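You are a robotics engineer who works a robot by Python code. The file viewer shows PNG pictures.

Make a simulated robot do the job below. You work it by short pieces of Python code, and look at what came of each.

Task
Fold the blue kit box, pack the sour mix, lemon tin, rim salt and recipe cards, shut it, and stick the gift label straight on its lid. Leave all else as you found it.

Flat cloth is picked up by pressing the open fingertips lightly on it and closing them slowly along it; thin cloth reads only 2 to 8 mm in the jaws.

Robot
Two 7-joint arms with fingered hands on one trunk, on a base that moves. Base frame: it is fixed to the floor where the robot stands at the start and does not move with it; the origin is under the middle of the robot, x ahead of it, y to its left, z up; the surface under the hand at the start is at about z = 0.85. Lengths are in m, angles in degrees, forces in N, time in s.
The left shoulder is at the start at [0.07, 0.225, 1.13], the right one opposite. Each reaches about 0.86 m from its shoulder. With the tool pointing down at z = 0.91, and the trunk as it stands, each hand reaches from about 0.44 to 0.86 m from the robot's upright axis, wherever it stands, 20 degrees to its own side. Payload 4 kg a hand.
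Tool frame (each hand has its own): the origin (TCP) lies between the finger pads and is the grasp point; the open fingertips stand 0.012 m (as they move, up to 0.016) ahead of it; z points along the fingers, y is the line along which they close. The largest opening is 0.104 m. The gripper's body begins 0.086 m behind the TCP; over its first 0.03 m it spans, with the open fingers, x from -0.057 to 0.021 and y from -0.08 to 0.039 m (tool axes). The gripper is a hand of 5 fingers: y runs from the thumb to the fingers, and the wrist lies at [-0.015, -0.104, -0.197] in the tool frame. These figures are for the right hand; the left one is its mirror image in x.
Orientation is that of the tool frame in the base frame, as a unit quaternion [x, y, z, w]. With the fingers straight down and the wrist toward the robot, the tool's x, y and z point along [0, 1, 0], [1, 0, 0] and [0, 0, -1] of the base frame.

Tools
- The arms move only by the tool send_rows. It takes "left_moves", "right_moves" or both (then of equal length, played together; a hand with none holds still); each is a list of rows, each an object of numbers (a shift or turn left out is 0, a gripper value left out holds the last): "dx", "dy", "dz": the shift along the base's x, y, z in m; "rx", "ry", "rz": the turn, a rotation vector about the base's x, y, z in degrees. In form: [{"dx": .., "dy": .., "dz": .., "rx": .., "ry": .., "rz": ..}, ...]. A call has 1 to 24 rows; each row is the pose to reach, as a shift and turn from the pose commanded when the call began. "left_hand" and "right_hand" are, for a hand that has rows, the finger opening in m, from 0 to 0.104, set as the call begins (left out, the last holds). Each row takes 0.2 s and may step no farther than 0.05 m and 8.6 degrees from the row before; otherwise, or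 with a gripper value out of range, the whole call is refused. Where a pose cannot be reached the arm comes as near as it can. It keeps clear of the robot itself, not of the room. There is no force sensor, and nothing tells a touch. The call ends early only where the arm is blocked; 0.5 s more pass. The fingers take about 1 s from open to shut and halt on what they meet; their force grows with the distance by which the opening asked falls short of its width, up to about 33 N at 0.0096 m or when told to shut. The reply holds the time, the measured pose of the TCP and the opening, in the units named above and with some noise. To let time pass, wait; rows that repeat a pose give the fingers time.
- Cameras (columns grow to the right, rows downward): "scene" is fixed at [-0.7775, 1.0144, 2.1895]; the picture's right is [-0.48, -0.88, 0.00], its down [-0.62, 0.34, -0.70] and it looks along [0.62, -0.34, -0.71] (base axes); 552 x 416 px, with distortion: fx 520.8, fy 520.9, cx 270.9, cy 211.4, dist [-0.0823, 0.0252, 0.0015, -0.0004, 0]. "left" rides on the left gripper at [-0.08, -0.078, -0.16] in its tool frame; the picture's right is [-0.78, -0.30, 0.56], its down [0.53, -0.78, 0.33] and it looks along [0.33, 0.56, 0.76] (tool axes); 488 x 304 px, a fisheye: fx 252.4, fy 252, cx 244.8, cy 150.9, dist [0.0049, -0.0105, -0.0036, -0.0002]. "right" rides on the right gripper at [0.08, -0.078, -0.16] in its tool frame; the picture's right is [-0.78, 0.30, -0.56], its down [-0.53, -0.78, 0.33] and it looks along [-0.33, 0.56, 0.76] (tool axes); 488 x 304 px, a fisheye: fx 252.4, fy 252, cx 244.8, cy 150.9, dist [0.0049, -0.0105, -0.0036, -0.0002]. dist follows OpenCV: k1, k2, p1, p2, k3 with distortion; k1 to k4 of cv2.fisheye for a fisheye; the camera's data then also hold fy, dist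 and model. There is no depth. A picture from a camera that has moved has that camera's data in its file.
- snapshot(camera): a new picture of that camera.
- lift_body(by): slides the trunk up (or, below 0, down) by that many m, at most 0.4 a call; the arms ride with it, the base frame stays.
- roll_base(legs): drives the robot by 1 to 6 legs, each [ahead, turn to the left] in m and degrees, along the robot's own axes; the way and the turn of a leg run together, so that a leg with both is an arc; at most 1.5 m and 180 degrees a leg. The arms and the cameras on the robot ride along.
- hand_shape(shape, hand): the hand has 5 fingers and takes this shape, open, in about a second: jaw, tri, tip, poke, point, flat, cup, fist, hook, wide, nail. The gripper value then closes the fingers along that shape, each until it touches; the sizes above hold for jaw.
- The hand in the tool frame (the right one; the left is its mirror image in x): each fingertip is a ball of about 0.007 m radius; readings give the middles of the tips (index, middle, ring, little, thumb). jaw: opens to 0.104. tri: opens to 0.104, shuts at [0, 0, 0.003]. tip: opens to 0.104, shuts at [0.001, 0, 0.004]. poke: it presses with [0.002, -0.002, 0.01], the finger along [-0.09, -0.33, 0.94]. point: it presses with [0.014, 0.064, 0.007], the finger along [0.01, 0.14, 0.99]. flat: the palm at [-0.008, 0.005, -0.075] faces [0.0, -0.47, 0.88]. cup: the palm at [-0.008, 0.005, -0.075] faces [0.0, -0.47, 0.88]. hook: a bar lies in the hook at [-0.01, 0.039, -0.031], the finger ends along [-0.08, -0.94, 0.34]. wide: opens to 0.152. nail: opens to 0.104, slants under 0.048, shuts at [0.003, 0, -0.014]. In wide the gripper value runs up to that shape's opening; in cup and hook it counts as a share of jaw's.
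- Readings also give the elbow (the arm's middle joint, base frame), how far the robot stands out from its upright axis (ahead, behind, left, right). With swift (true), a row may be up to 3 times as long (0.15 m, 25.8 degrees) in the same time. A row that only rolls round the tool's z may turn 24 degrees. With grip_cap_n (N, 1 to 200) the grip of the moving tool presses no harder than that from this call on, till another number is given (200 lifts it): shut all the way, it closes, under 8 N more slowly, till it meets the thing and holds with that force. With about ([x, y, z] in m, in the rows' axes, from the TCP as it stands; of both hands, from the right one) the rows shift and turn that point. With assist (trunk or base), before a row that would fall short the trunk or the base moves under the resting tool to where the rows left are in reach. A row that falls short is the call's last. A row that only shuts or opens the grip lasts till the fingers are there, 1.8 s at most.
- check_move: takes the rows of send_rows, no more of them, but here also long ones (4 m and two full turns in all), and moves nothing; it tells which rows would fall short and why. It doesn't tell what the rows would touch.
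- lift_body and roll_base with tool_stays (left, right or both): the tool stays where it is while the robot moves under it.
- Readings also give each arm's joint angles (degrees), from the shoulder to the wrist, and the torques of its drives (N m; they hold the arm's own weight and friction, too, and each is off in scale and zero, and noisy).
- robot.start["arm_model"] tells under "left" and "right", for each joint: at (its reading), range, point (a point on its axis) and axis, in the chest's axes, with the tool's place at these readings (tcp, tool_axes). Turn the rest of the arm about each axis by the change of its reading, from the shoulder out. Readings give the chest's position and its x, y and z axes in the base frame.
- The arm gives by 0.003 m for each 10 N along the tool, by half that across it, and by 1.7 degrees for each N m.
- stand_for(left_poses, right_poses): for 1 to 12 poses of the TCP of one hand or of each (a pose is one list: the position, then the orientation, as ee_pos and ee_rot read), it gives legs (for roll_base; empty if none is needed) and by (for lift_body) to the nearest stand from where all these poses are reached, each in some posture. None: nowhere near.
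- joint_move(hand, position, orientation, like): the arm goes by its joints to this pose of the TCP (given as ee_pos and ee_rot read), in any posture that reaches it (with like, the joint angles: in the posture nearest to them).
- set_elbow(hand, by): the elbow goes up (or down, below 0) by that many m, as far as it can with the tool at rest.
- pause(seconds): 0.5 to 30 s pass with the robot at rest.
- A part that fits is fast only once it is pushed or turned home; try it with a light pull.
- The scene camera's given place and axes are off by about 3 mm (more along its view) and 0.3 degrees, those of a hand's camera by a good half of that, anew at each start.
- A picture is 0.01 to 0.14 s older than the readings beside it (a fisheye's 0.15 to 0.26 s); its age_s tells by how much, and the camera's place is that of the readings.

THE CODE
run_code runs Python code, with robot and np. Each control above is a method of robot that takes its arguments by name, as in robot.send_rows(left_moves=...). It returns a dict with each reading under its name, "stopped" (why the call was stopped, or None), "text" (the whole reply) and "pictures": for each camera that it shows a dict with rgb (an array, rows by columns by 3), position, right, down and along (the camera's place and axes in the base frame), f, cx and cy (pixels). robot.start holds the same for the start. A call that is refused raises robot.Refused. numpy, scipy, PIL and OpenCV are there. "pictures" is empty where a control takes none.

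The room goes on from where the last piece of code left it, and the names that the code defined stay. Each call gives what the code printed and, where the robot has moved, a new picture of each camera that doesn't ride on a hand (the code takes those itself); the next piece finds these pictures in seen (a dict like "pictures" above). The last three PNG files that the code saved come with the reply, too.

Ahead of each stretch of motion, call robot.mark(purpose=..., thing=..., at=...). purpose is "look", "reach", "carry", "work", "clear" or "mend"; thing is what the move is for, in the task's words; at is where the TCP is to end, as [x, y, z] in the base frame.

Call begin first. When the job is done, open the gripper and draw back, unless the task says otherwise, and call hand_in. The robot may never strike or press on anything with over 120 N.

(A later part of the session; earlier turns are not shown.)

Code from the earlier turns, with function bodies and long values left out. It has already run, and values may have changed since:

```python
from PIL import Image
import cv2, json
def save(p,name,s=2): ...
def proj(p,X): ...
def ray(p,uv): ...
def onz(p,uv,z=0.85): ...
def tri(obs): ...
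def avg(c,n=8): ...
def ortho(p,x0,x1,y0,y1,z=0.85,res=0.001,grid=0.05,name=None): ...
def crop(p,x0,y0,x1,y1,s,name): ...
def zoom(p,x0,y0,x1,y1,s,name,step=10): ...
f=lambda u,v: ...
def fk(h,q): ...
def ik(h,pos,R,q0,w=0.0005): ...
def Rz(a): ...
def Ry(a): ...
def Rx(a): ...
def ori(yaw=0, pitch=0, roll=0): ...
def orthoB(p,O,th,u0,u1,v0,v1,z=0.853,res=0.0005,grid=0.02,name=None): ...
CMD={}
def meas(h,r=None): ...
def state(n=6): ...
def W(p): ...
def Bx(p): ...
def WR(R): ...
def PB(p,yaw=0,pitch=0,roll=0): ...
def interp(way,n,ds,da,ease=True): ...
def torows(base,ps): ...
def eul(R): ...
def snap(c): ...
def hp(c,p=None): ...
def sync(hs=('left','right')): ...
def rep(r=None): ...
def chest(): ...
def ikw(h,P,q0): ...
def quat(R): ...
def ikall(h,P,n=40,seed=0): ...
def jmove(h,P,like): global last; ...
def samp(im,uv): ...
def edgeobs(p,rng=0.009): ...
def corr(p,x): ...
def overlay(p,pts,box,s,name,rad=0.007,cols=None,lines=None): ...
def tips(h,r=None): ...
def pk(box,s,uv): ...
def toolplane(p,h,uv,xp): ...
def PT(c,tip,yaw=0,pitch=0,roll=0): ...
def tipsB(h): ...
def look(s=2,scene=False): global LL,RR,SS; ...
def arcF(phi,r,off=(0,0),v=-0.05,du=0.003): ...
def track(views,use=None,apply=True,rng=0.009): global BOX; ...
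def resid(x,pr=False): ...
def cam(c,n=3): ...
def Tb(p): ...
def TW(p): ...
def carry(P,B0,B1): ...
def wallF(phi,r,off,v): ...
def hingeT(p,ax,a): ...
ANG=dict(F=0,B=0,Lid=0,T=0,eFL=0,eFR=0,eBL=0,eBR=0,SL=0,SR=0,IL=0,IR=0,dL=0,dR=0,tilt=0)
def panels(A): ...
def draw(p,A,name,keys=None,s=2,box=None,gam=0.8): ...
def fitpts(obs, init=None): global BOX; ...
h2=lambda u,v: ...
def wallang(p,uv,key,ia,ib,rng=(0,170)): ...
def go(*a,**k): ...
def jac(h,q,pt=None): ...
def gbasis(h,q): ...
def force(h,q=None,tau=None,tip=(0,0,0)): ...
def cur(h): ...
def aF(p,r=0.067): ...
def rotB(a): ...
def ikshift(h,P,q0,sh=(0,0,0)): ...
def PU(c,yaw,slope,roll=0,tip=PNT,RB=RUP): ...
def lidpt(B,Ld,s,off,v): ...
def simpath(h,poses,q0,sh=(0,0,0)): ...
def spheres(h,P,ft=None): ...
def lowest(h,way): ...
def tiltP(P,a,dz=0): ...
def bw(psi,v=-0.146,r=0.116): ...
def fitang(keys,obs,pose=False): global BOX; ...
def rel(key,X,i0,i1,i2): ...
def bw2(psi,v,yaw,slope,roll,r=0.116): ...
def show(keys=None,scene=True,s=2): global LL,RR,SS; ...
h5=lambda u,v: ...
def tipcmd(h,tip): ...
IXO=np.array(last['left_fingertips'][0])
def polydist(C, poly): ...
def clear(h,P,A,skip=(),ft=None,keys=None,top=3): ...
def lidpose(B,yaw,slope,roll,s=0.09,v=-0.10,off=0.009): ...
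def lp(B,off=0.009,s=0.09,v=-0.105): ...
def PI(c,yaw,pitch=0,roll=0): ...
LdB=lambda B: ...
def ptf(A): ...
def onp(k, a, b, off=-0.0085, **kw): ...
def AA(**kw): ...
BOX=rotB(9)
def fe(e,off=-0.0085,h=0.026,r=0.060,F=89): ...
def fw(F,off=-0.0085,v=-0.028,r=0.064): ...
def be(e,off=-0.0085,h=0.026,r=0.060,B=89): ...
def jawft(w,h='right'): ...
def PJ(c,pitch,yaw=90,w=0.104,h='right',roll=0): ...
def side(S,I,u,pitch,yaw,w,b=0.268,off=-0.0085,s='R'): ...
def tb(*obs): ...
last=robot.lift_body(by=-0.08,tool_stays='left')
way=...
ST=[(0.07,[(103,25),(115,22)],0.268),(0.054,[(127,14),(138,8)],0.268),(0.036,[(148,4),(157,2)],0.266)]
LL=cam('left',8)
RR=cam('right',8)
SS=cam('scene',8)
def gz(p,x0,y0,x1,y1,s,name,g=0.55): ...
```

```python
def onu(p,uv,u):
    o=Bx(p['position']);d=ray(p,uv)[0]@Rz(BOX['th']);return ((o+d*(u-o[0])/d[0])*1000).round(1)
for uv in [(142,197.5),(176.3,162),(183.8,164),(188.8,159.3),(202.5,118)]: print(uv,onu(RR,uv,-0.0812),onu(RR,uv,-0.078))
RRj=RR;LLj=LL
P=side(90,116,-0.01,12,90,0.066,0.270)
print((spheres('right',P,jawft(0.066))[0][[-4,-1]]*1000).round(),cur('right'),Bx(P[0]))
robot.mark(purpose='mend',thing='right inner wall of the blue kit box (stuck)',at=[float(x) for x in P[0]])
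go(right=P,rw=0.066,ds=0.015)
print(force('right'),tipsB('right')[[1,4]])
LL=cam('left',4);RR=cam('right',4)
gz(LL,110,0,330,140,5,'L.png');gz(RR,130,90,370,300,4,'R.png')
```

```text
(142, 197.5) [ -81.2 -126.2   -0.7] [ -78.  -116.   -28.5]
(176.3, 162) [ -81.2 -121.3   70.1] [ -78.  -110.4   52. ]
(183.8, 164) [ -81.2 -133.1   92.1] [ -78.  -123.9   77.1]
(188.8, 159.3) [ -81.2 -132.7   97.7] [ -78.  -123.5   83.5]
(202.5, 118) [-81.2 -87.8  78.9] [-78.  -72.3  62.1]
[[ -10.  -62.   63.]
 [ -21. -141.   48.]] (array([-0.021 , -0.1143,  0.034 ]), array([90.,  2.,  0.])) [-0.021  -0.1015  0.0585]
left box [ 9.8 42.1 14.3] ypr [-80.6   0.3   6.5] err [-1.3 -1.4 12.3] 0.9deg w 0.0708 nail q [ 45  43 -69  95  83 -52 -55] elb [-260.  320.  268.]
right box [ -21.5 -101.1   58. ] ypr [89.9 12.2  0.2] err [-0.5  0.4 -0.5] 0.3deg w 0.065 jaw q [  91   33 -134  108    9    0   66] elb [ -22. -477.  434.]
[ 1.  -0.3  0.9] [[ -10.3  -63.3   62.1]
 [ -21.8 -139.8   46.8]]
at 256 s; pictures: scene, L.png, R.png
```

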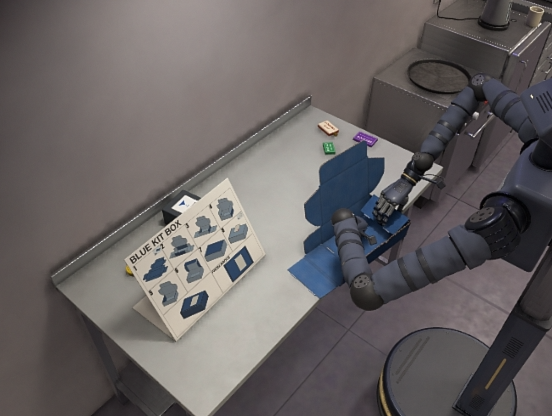

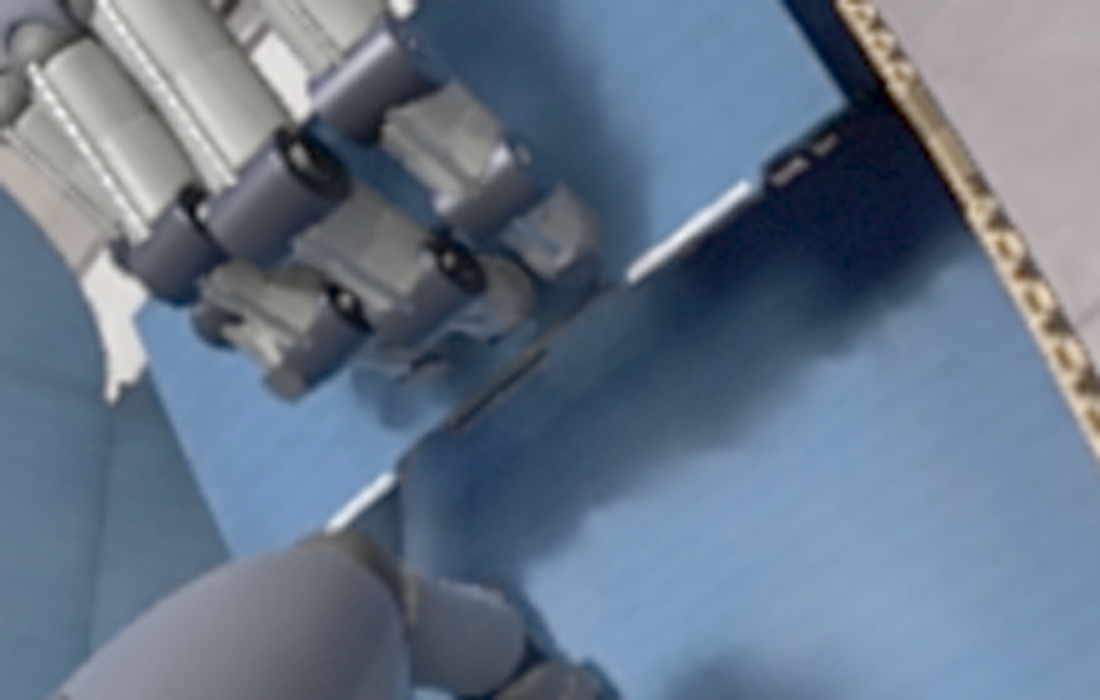

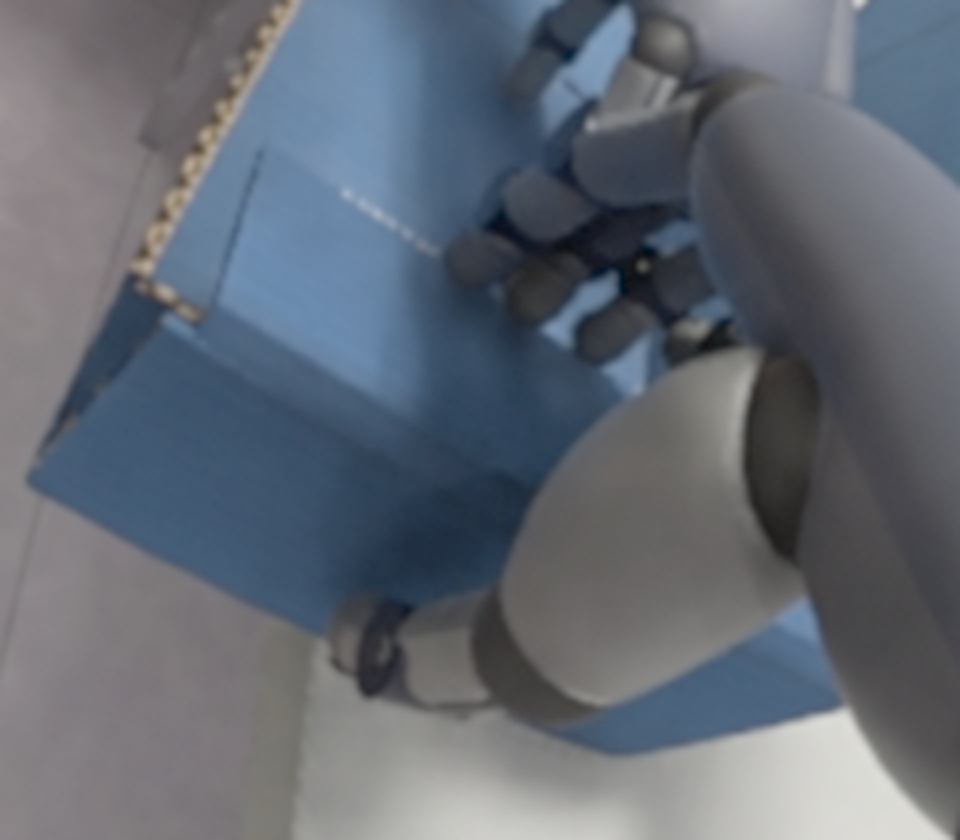

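```python
ANG.update(SR=90,IR=100,F=83.5,B=78.5,eBR=92)
Pr=side(90,100,-0.01,22,90,0.066,0.268);print((spheres('right',Pr,jawft(0.066))[0][[-4,-1]]*1000).round())
def PX(c,yaw,pitch=0,roll=0): return PT(c,IXO,yaw,pitch,roll)
a1=PB((0.005,0.038,0.085),-80,1,6);a2=PB((-0.04,0.03,0.108),-80,1,6);a3=PX((-0.108,-0.028,0.098),-78,1,8);a4=PX((-0.108,-0.03,0.063),-78,1,8);a5=PX((-0.0885,-0.03,0.063),-78,1,8)
a6=PX((-0.108,-0.02,0.085),-76,1,8);a7=PX((0.0,0.02,0.25),-45,10,4);a8=PX((0.10,0.03,0.335),-25,14,0);a9=PX((0.165,0.03,0.318),-20,10,0);a10=PX((0.158,0.03,0.284),-20,6,0);a11=PX((0.080,0.03,0.292),-20,6,0)
way=[a1,a2,a3,a4,a5,a6,a7,a8,a9,a10]
Cr,rr=spheres('right',Pr,jawft(0.066))
for P in interp([CMD['left']]+way,26,0.045,8,False):
    C,r=spheres('left',P);D=np.linalg.norm(C[:,None]-Cr[None],axis=2)-r[:,None]-rr[None]
    print(clear('left',P,ANG,top=2),round(D.min()*1000))
simpath('left',way+[a11],last['left_joint angles'])
r=go(left=way+[a11],check=True)
```

```text
[[ -10.  -61.   81.]
 [ -21. -137.   52.]]
[(16, 'index', 'base'), (16, 'thumb', 'base')] 33
[(29, 'iPIP', 'IR'), (38, 'index', 'IR')] 30
[(35, 'index', 'IR'), (47, 'lPIP', 'Lid')] 36
[(37, 'index', 'IR'), (59, 'thumb', 'F')] 25
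[(40, 'thumb', 'F'), (41, 'index', 'IR')] 26
[(19, 'thumb', 'F'), (29, 'index', 'F')] 35
[(12, 'index', 'F'), (14, 'thumb', 'F')] 53
[(15, 'index', 'F'), (29, 'thumb', 'F')] 59
[(11, 'index', 'F'), (27, 'thumb', 'F')] 53
[(-7, 'index', 'F'), (10, 'thumb', 'F')] 43
[(8, 'index', 'F'), (27, 'thumb', 'F')] 62
[(19, 'index', 'F'), (29, 'thumb', 'F')] 65
[(42, 'thumb', 'F'), (44, 'index', 'F')] 58
[(61, 'thumb', 'F'), (72, 'index', 'F')] 58
[(83, 'thumb', 'F'), (98, 'thumb', 'eFL')] 69
[(106, 'thumb', 'F'), (118, 'thumb', 'eFL')] 88
[(120, 'lPIP', 'T'), (122, 'lPIP', 'Lid')] 111
[(112, 'lPIP', 'T'), (118, 'index', 'Lid')] 135
[(97, 'lPIP', 'T'), (100, 'index', 'T')] 156
[(82, 'index', 'T'), (84, 'lPIP', 'T')] 175
[(64, 'index', 'T'), (77, 'iPIP', 'T')] 193
[(48, 'index', 'T'), (74, 'iPIP', 'T')] 209
[(29, 'index', 'T'), (65, 'iPIP', 'T')] 216
[(10, 'index', 'T'), (53, 'iPIP', 'T')] 216
[(13, 'index', 'T'), (45, 'thumb', 'T')] 214
[(9, 'index', 'T'), (22, 'iPIP', 'T')] 198
[ 5. 38. 85.] [ 50.  46. -66. 103.  85. -57. -47.] 0.0 0.0 elb [-263.  334.  293.]
[-40.  30. 108.] [ 49.  51. -66. 115.  82. -57. -40.] 0.0 0.0 elb [-284.  351.  303.]
[-118.   13.  100.] [ 40.  58. -67. 131.  67. -53. -26.] 0.0 0.0 elb [-332.  368.  302.]
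[-118.   11.   65.] [ 37.  57. -69. 128.  63. -49. -28.] 0.0 0.0 elb [-337.  364.  291.]
[-98.  11.  65.] [ 39.  55. -69. 124.  66. -50. -30.] 0.0 0.0 elb [-325.  359.  288.]
[-119.   21.   87.] [ 38.  60. -67. 131.  64. -50. -25.] 0.0 0.0 elb [-344.  373.  305.]
[-30.  50. 246.] [ 52.  61. -51. 132.  69. -59.   9.] 0.0 0.0 elb [-319.  382.  346.]
[ 62.  47. 328.] [ 65.  47. -50. 121.  60. -72.  30.] 0.0 0.0 elb [-236.  345.  355.]
[125.  44. 314.] [ 69.  38. -54. 106.  57. -74.  29.] 0.0 0.0 elb [-193.  312.  357.]
[118.  44. 283.] [ 68.  37. -56. 105.  57. -75.  29.] 0.0 0.0 elb [-191.  307.  351.]
[ 40.  44. 291.] [ 65.  45. -54. 123.  58. -80.  37.] 0.0 0.0 elb [-227.  338.  350.]
21 rows; every row is in reach
left fingertips at the last pose, as now bent (base frame): [[0.181, 0.203, 1.141], [0.133, 0.219, 1.186], [0.132, 0.236, 1.194], [0.132, 0.247, 1.2], [0.1, 0.216, 1.134]]
at 256 s; pictures: scene
```

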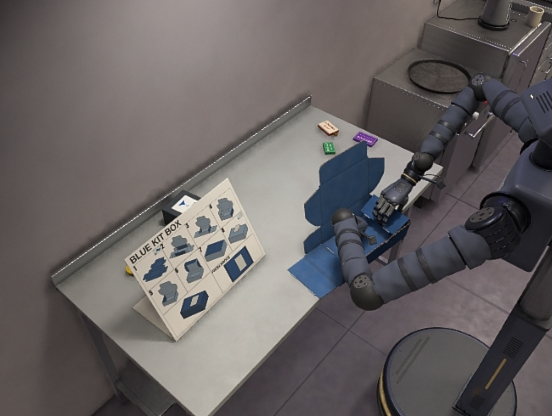

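```python
robot.mark(purpose='mend',thing='front wall of the blue kit box (set upright)',at=[float(x) for x in a5[0]])
go(right=Pr,ds=0.015,quiet=True)
go(left=[a1,a2,a3,a4],ds=0.04,quiet=True)
show(scene=False)
print(force('right'),tipsB('right')[[1,4]],tipsB('left')[[0,4]])
```

```text
[1.9 0.7 1.6] [[  -7.9  -60.9   79.8]
 [ -19.3 -136.6   50.2]] [[-110.9  -30.3   63.7]
 [-127.7   51.5   62.4]]
at 260 s; pictures: scene, L.png, R.png
```

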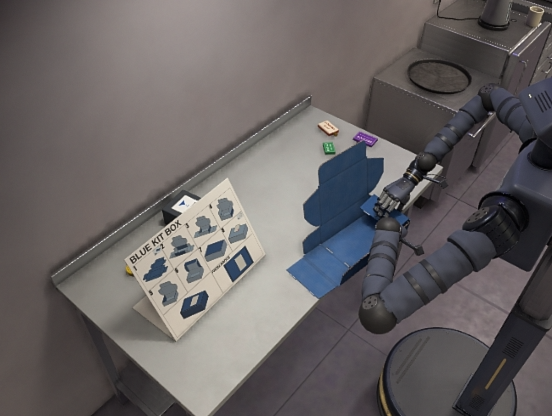

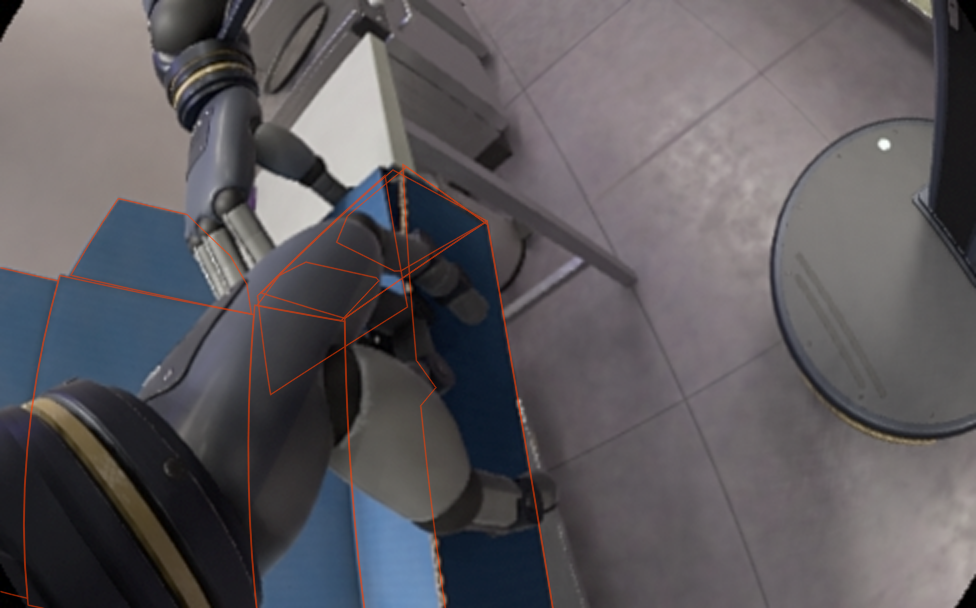

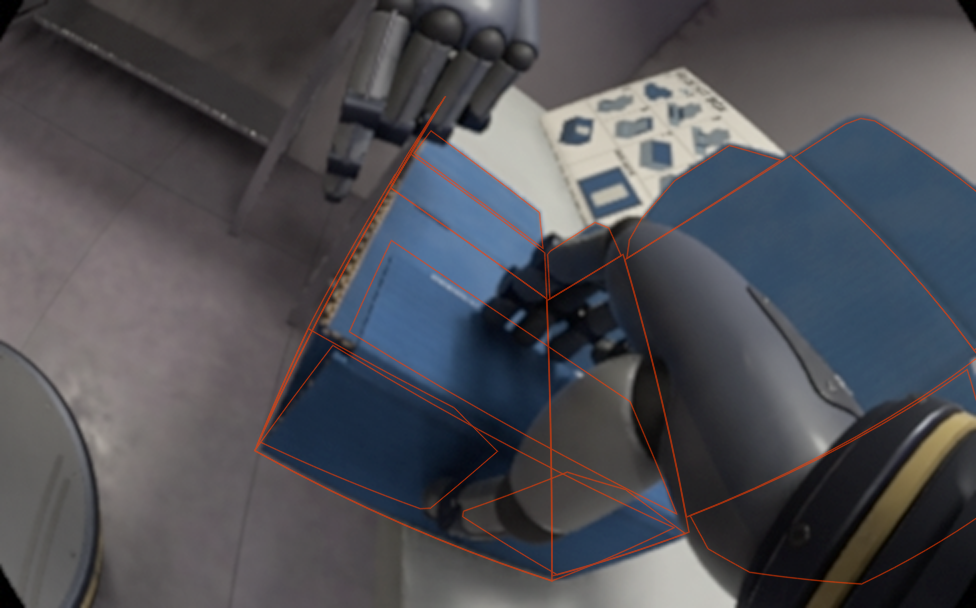

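```python
a5=PX((-0.0872,-0.03,0.063),-78,1,8)
go(left=a5,ds=0.012,quiet=True);print(tipsB('left')[0])
L5=cam('left');R5=cam('right')
robot.mark(purpose='mend',thing='back wall of the blue kit box (set upright)',at=[float(x) for x in a10[0]])
go(left=[a6,a7,a8,a9,a10],ds=0.048,quiet=True)
ANG['F']=89
show()
print(force('right'),tipsB('right')[[1,4]],tipsB('left')[[0,4]])
```

```text
[-91.1 -31.7  64.4]
[1.6 2.  2. ] [[  -7.6  -60.6   79.6]
 [ -19.  -136.4   50. ]] [[155.8  29.2 283.3]
 [ 77.1  56.5 275.3]]
at 264 s; pictures: scene, L.png, R.png, S.png
```

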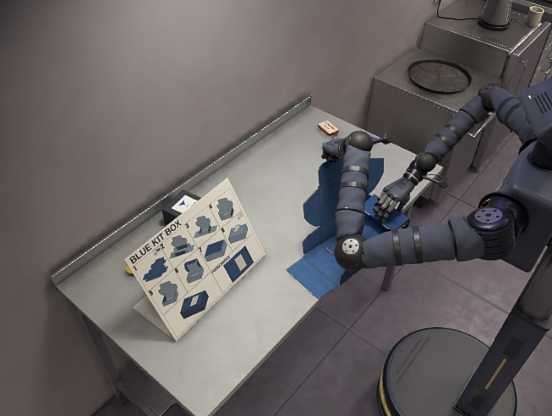

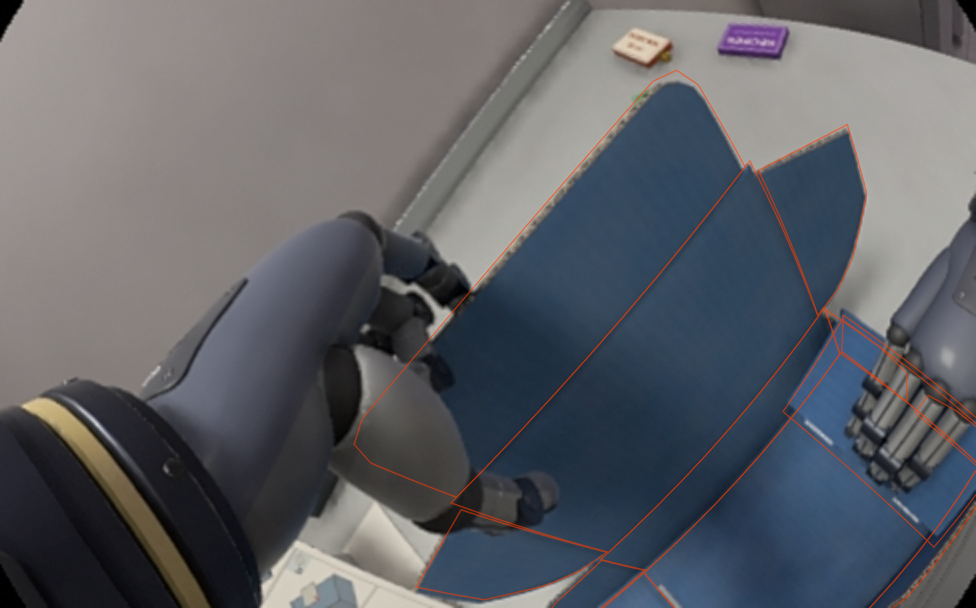

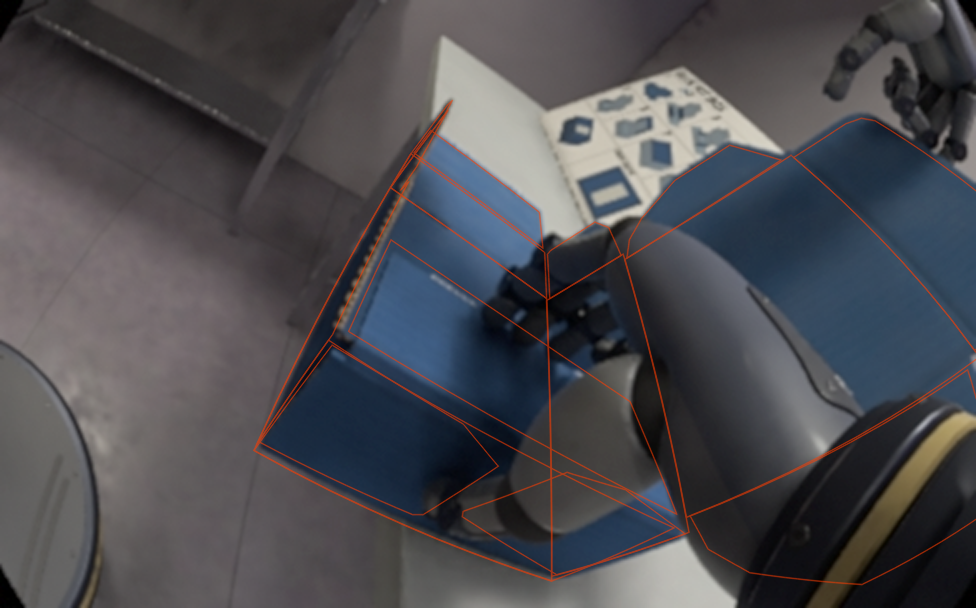

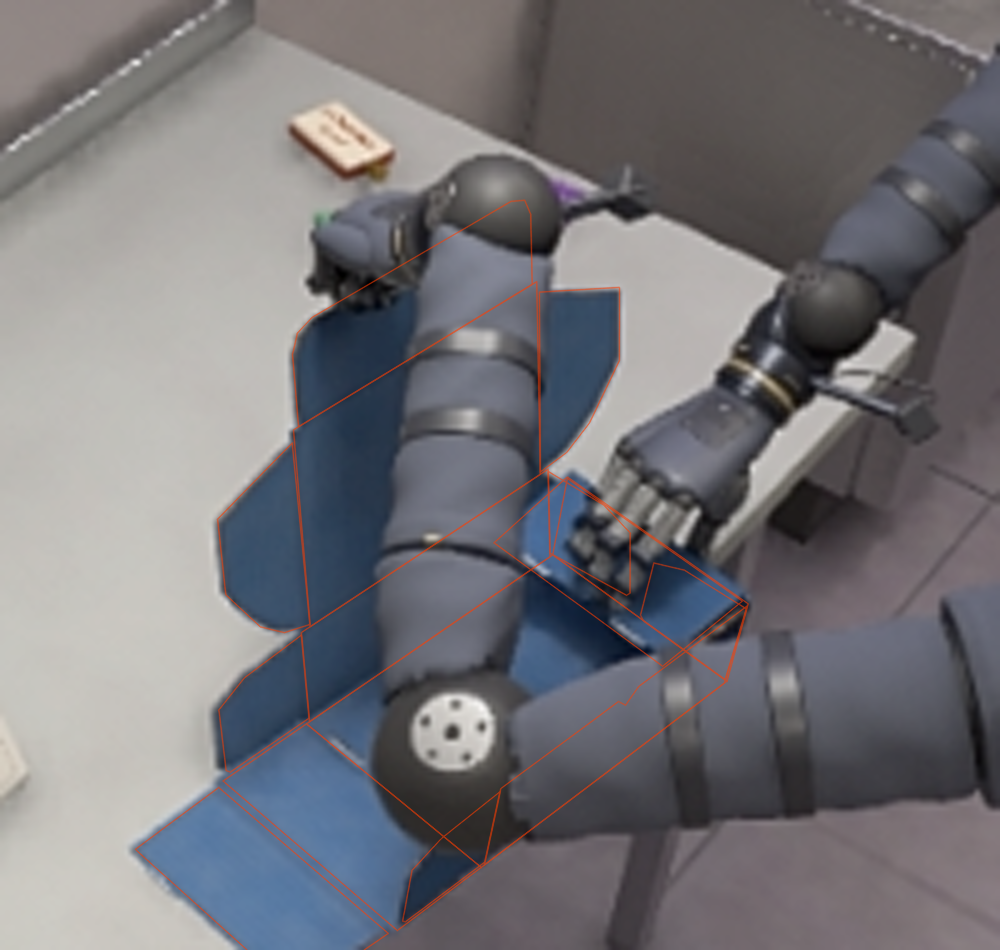

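```python
a11=PX((0.087,0.03,0.291),-20,6,0)
robot.mark(purpose='work',thing='back wall of the blue kit box',at=[float(x) for x in a11[0]])
go(left=a11,ds=0.02,quiet=True)
ANG.update(B=88.5,Lid=1.5)
show()
print(force('right'),tipsB('right')[[1,4]],tipsB('left')[[0,4]])
```

```text
[1.8 1.6 1.1] [[  -6.8  -58.9   80.1]
 [ -19.1 -136.6   50. ]] [[ 86.8  28.9 292.2]
 [  6.5  56.6 283.6]]
at 265 s; pictures: scene, L.png, R.png, S.png
```

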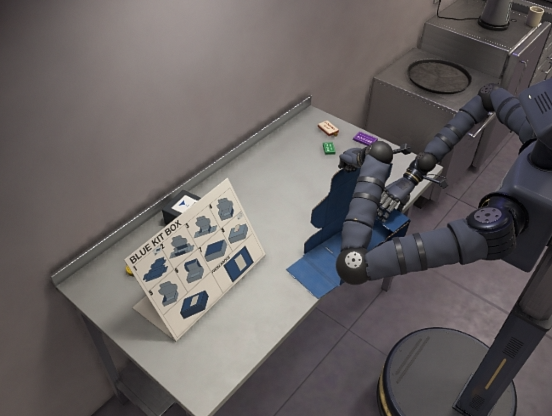

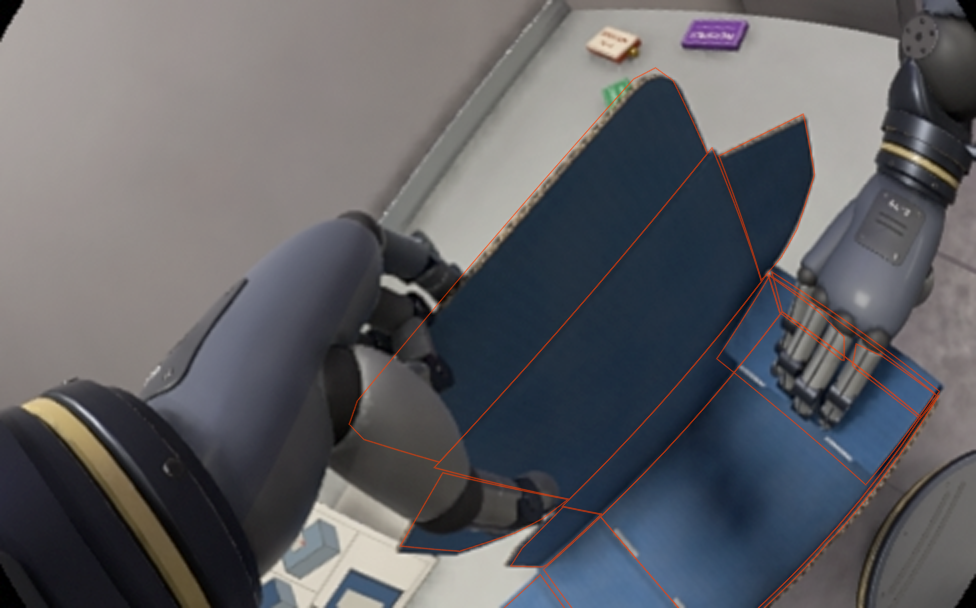

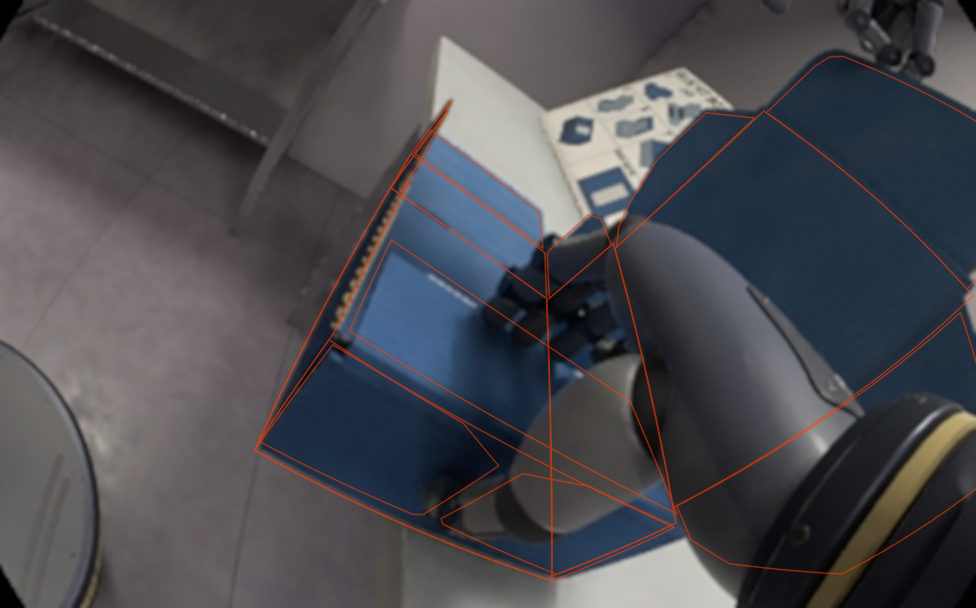

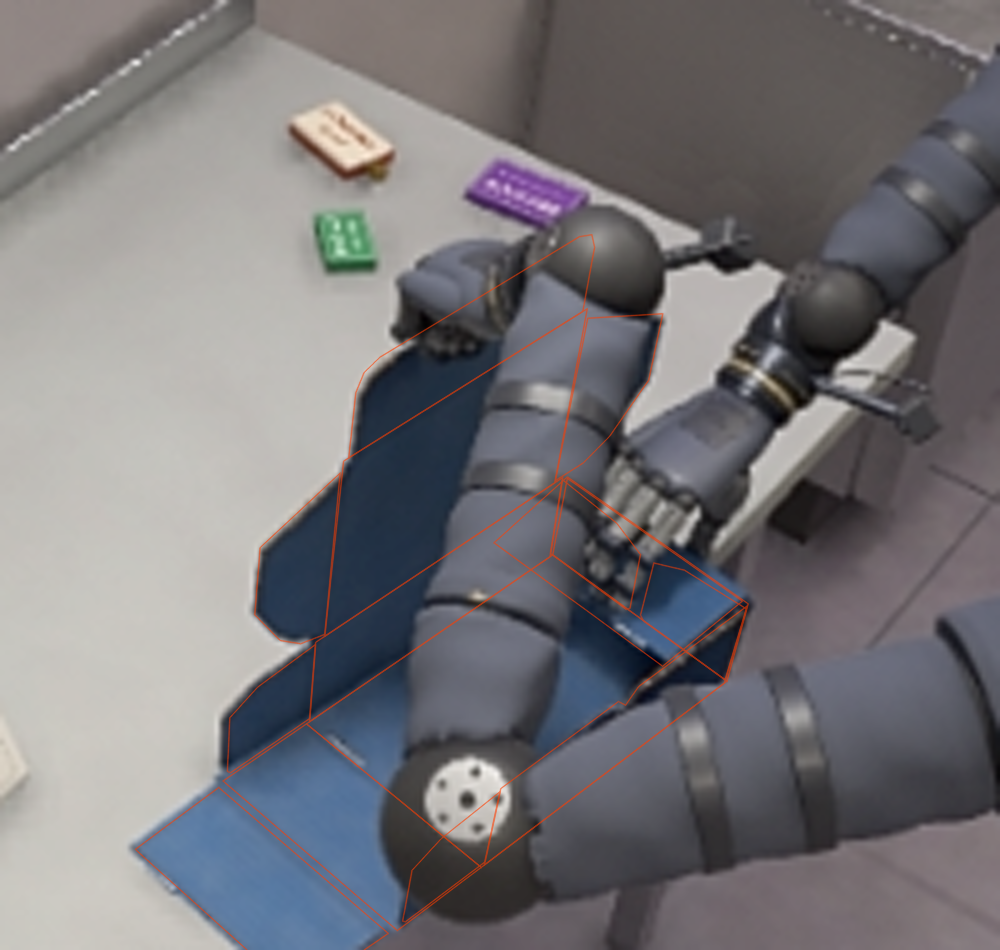

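```python
way=[side(90,112,-0.01,19,90,0.060,0.266),side(90,122,-0.01,15,90,0.060,0.266),side(90,131,-0.01,11,90,0.060,0.266)]
for P in way: print((spheres('right',P,jawft(0.060))[0][[-4,-1]]*1000).round())
robot.mark(purpose='work',thing='right inner wall of the blue kit box',at=[float(x) for x in way[-1][0]])
go(right=way,rw=0.060,ds=0.015,da=6,ease=False,quiet=True)
print(last['right_width'],force('right'),tipsB('right')[[1,4]])
ANG.update(IR=131)
show(scene=False)
```

```text
[[ -10.  -64.   69.]
 [ -21. -136.   46.]]
[[ -10.  -67.   59.]
 [ -21. -140.   41.]]
[[ -10.  -71.   50.]
 [ -21. -145.   38.]]
0.0608 [2.6 3.9 0.3] [[  -9.6  -70.7   48.8]
 [ -20.9 -144.6   35.4]]
at 267 s; pictures: scene, L.png, R.png
```

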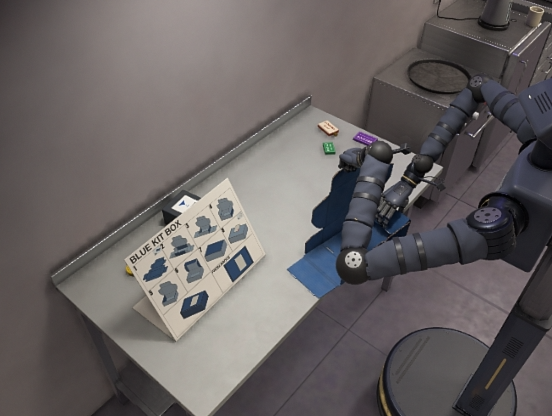

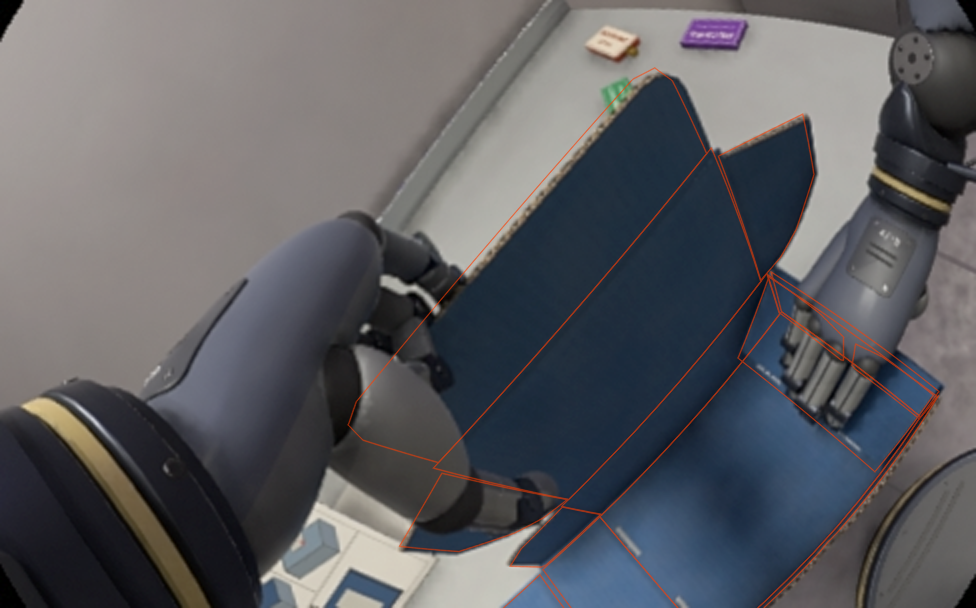

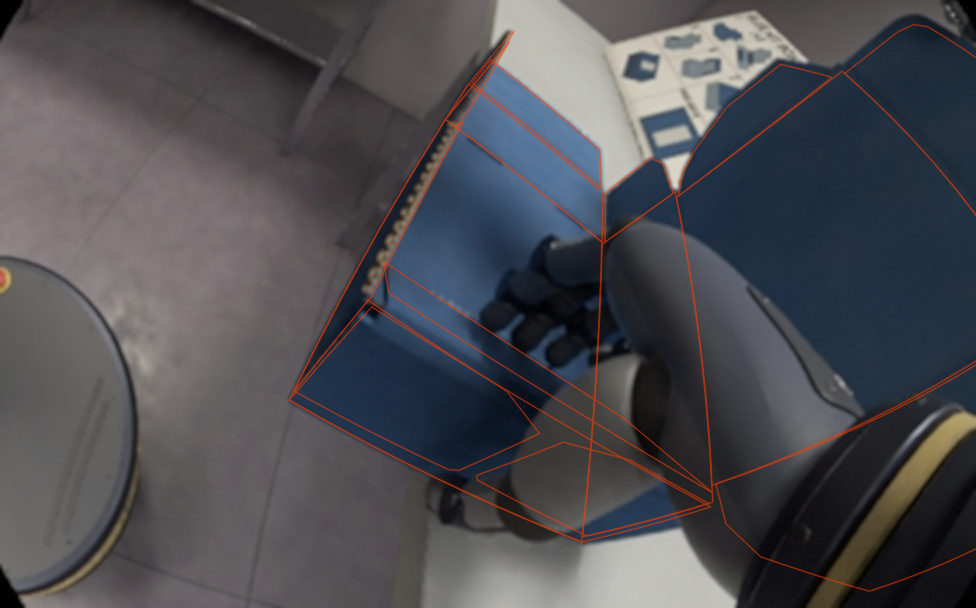

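```python
ST=[(0.044,[(140,7),(150,4)],0.262),(0.026,[(159,2),(167,0)],0.261)]
for w,pts,b in ST:
    for I,p in pts: C=spheres('right',side(90,I,-0.01,p,90,w,b),jawft(w))[0];print(w,I,(C[-4]*1000).round(),(C[-1]*1000).round())
for w,pts,b in ST:
    go(right=[side(90,I,-0.01,p,90,w,b) for I,p in pts],rw=w,ds=0.02,da=6,ease=False,quiet=True)
    F=force('right');print(w,last['right_width'],F,tipsB('right')[[1,4]])
    if abs(F[2])>10 or last['right_width']>w+0.004: break
ANG.update(IR=167)
show()
```

```text
0.044 140 [-10. -79.  46.] [ -21. -138.   40.]
0.044 150 [-10. -86.  39.] [ -21. -144.   36.]
0.026 159 [-10. -93.  34.] [ -21. -134.   34.]
0.026 167 [-10. -99.  31.] [ -21. -140.   32.]
0.044 0.0508 [ 2.4  2.9 -2.7] [[ -12.   -77.3   38.5]
 [ -22.9 -143.8   35.1]]
at 268 s; pictures: scene, L.png, R.png, S.png
```

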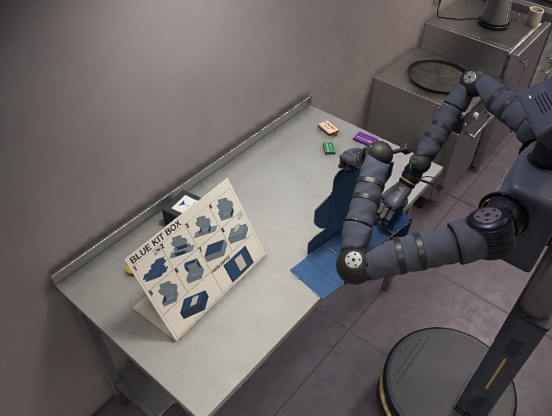

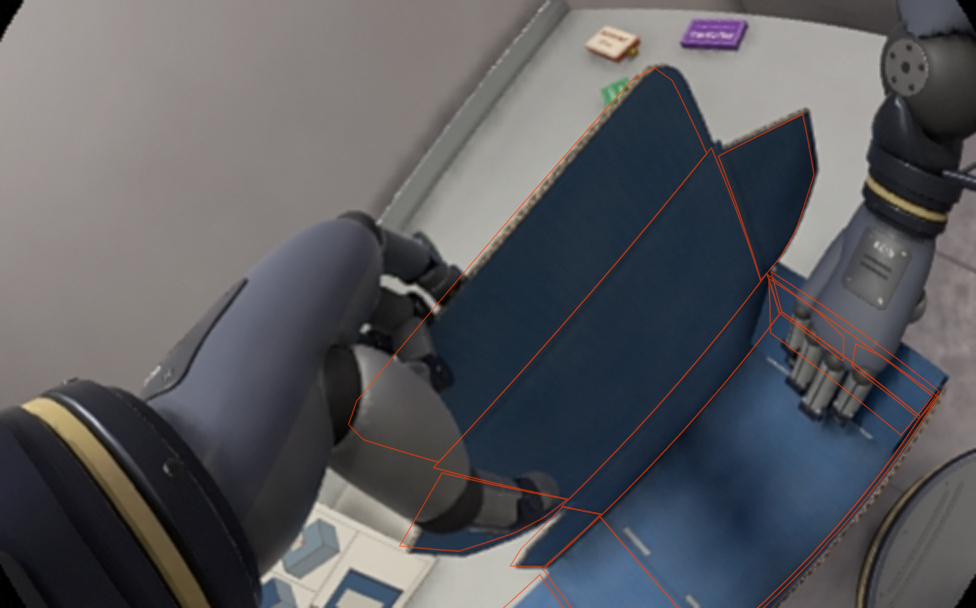

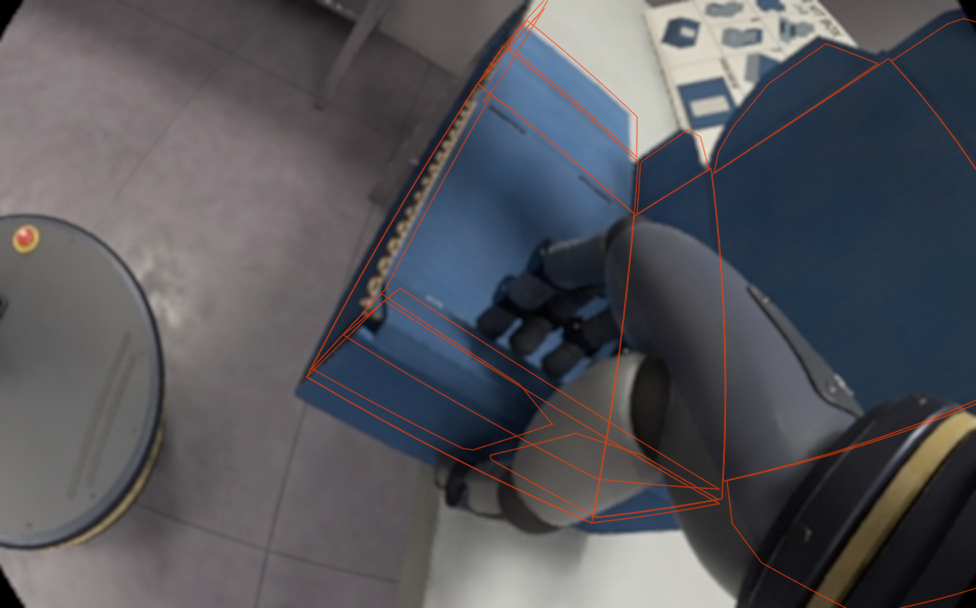

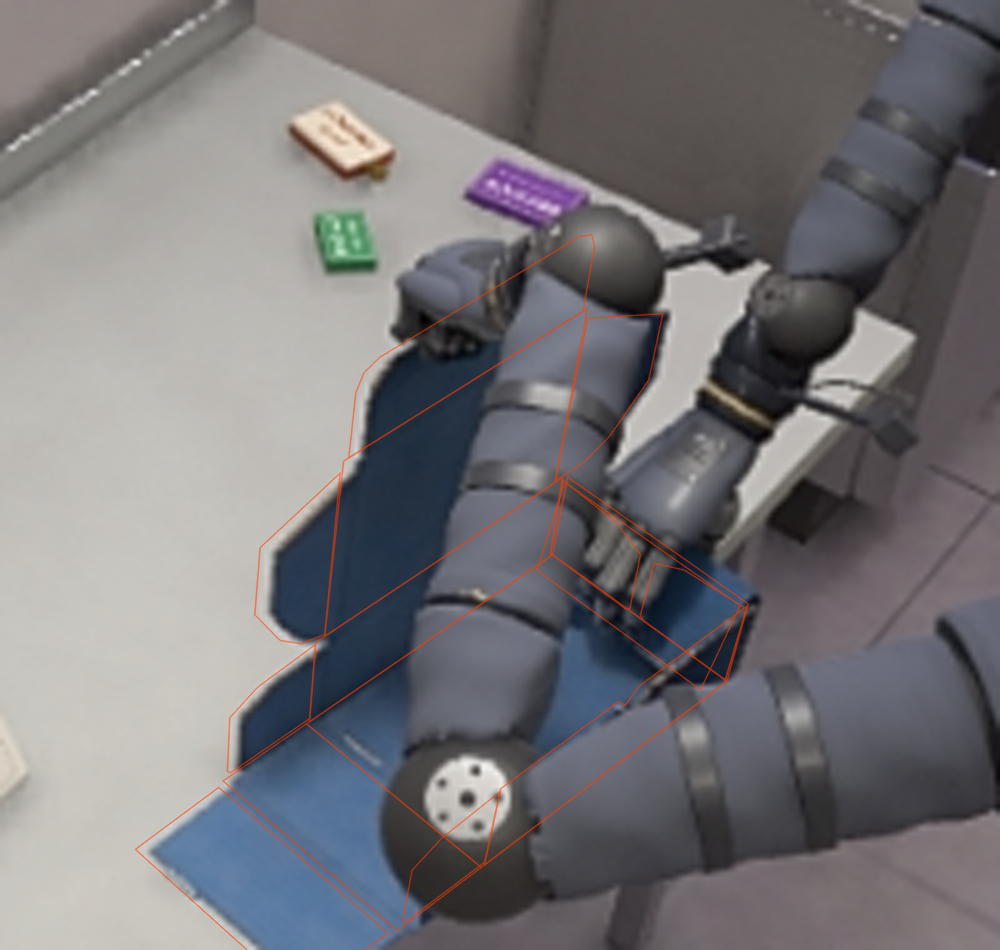

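```python
LL=cam('left',6);RR=cam('right',6)
gz(RR,140,110,260,230,8,'R.png',0.5);gz(LL,360,115,488,245,7,'L.png',0.5)
print(last['right_width'])
```

```text
0.0508
at 268 s; pictures: R.png, L.png
```

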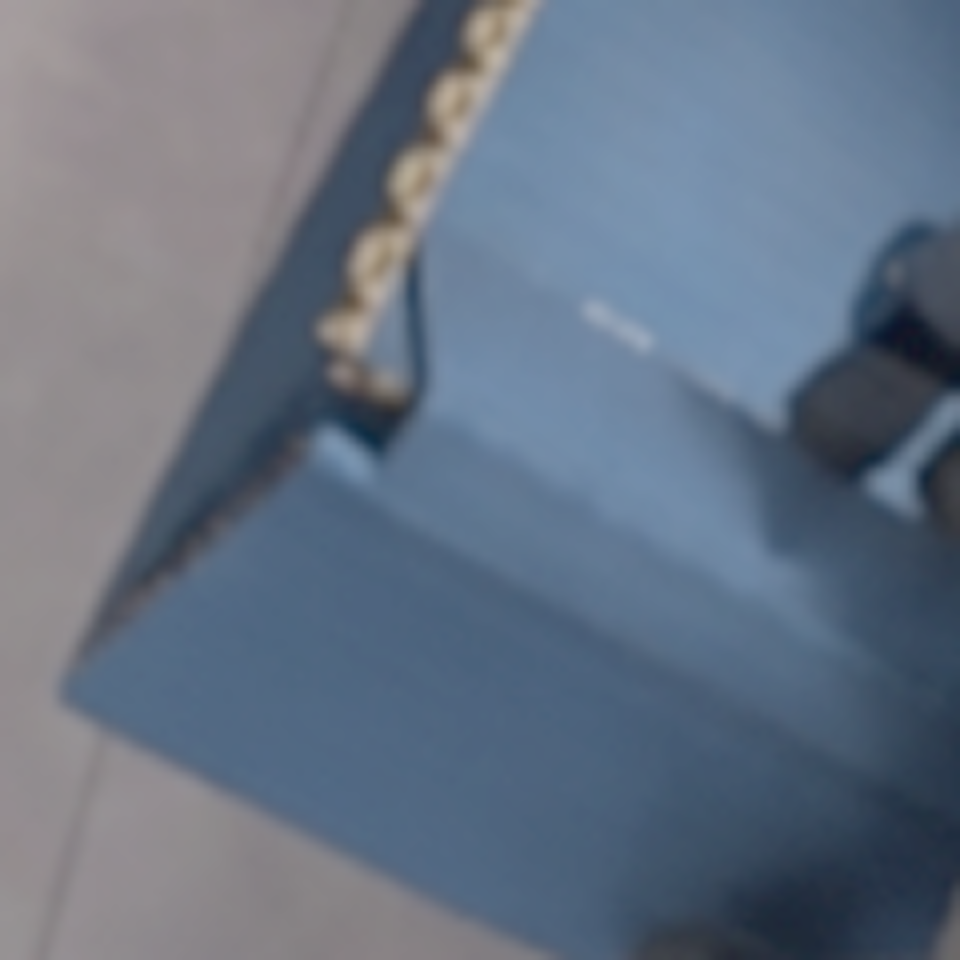

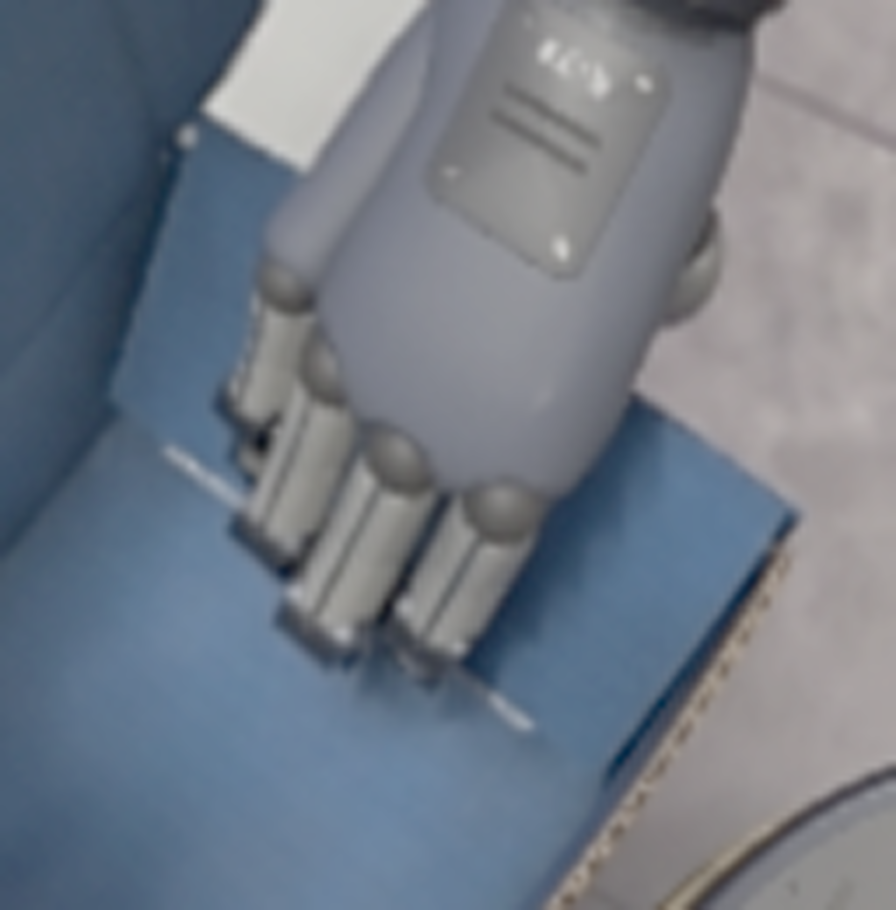

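```python
o=Bx(RR['position']);print('cam',(o*1000).round(1))
z8=lambda x,y:(140+(x+.5)/8-.5,110+(y+.5)/8-.5)
def atz(p,uv,z): 
    o=Bx(p['position']);d=ray(p,uv)[0]@Rz(BOX['th']);return ((o+d*(z-o[2])/d[2])*1000).round(1)
for nm,xy,z in [('outer wall foot',(60,697),0.0),('outer top out',(312,452),0.079),('outer top in',(328,425),0.079),('h1 line a',(375,495),0.080),('h1 line b',(800,745),0.080),('h2 a',(428,412),0.083),('h2 b',(800,620),0.083),('ear root',(340,372),0.077),('ear under',(400,398),0.077),('F top end',(345,335),0.0797),('tab',(615,325),0.026),('panel end',(720,392),0.028)]:
    uv=z8(*xy);d=ray(RR,uv)[0]@Rz(BOX['th']);print(nm,atz(RR,uv,z),'ang %.2f'%np.degrees(np.arctan2(d[1],-d[2])))
z7=lambda x,y:(360+(x+.5)/7-.5,115+(y+.5)/7-.5)
print('tab',Bx(tri([(RR,z8(650,345)),(LL,z7(500,703))])[0])*1000,Bx(tri([(RR,z8(587,308)),(LL,z7(530,726))])[0])*1000)
for nm,xy,z in [('fold f',(795,512),0.081),('fold b',(205,110),0.081),('end f',(608,778),0.028),('end b',(112,408),0.028)]: print(nm,atz(LL,z7(*xy),z))
print(tipsB('right'))
```

```text
cam [-103.4 -199.9  192.6]
outer wall foot [ -81.8 -133.9    0. ] ang 18.91
outer top out [ -83.5 -138.1   79. ] ang 28.56
outer top in [ -83.4 -135.7   79. ] ang 29.46
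h1 line a [ -78.8 -138.9   80. ] ang 28.46
h1 line b [ -44.2 -138.7   80. ] ang 28.51
h2 a [ -78.6 -133.3   83. ] ang 31.30
h2 b [ -48.7 -131.8   83. ] ang 31.85
ear root [ -83.9 -130.7   77. ] ang 30.92
ear under [ -79.4 -129.9   77. ] ang 31.21
F top end [ -85.2 -129.7   79.7] ang 31.89
tab [-51.6 -77.3  26. ] ang 36.36
panel end [-38.5 -78.6  28. ] ang 36.40
tab [-48.2256 -79.4315  29.3469] [-56.7282 -79.9468  29.5653]
fold f [ -81.4 -136.7   81. ]
fold b [  79.7 -135.    81. ]
end f [-79.8 -82.6  28. ]
end b [ 72.8 -77.2  28. ]
[[ -28.3  -81.5   38. ]
 [ -12.   -77.3   38.5]
 [   3.9  -82.1   42.4]
 [  19.   -81.9   54.1]
 [ -22.9 -143.8   35.1]]
at 268 s; pictures: none, as the robot has not moved
```

```python
show()
gz(LL,240,230,400,304,6,'L.png',0.7)
```

```text
at 268 s; pictures: R.png, S.png, L.png
```

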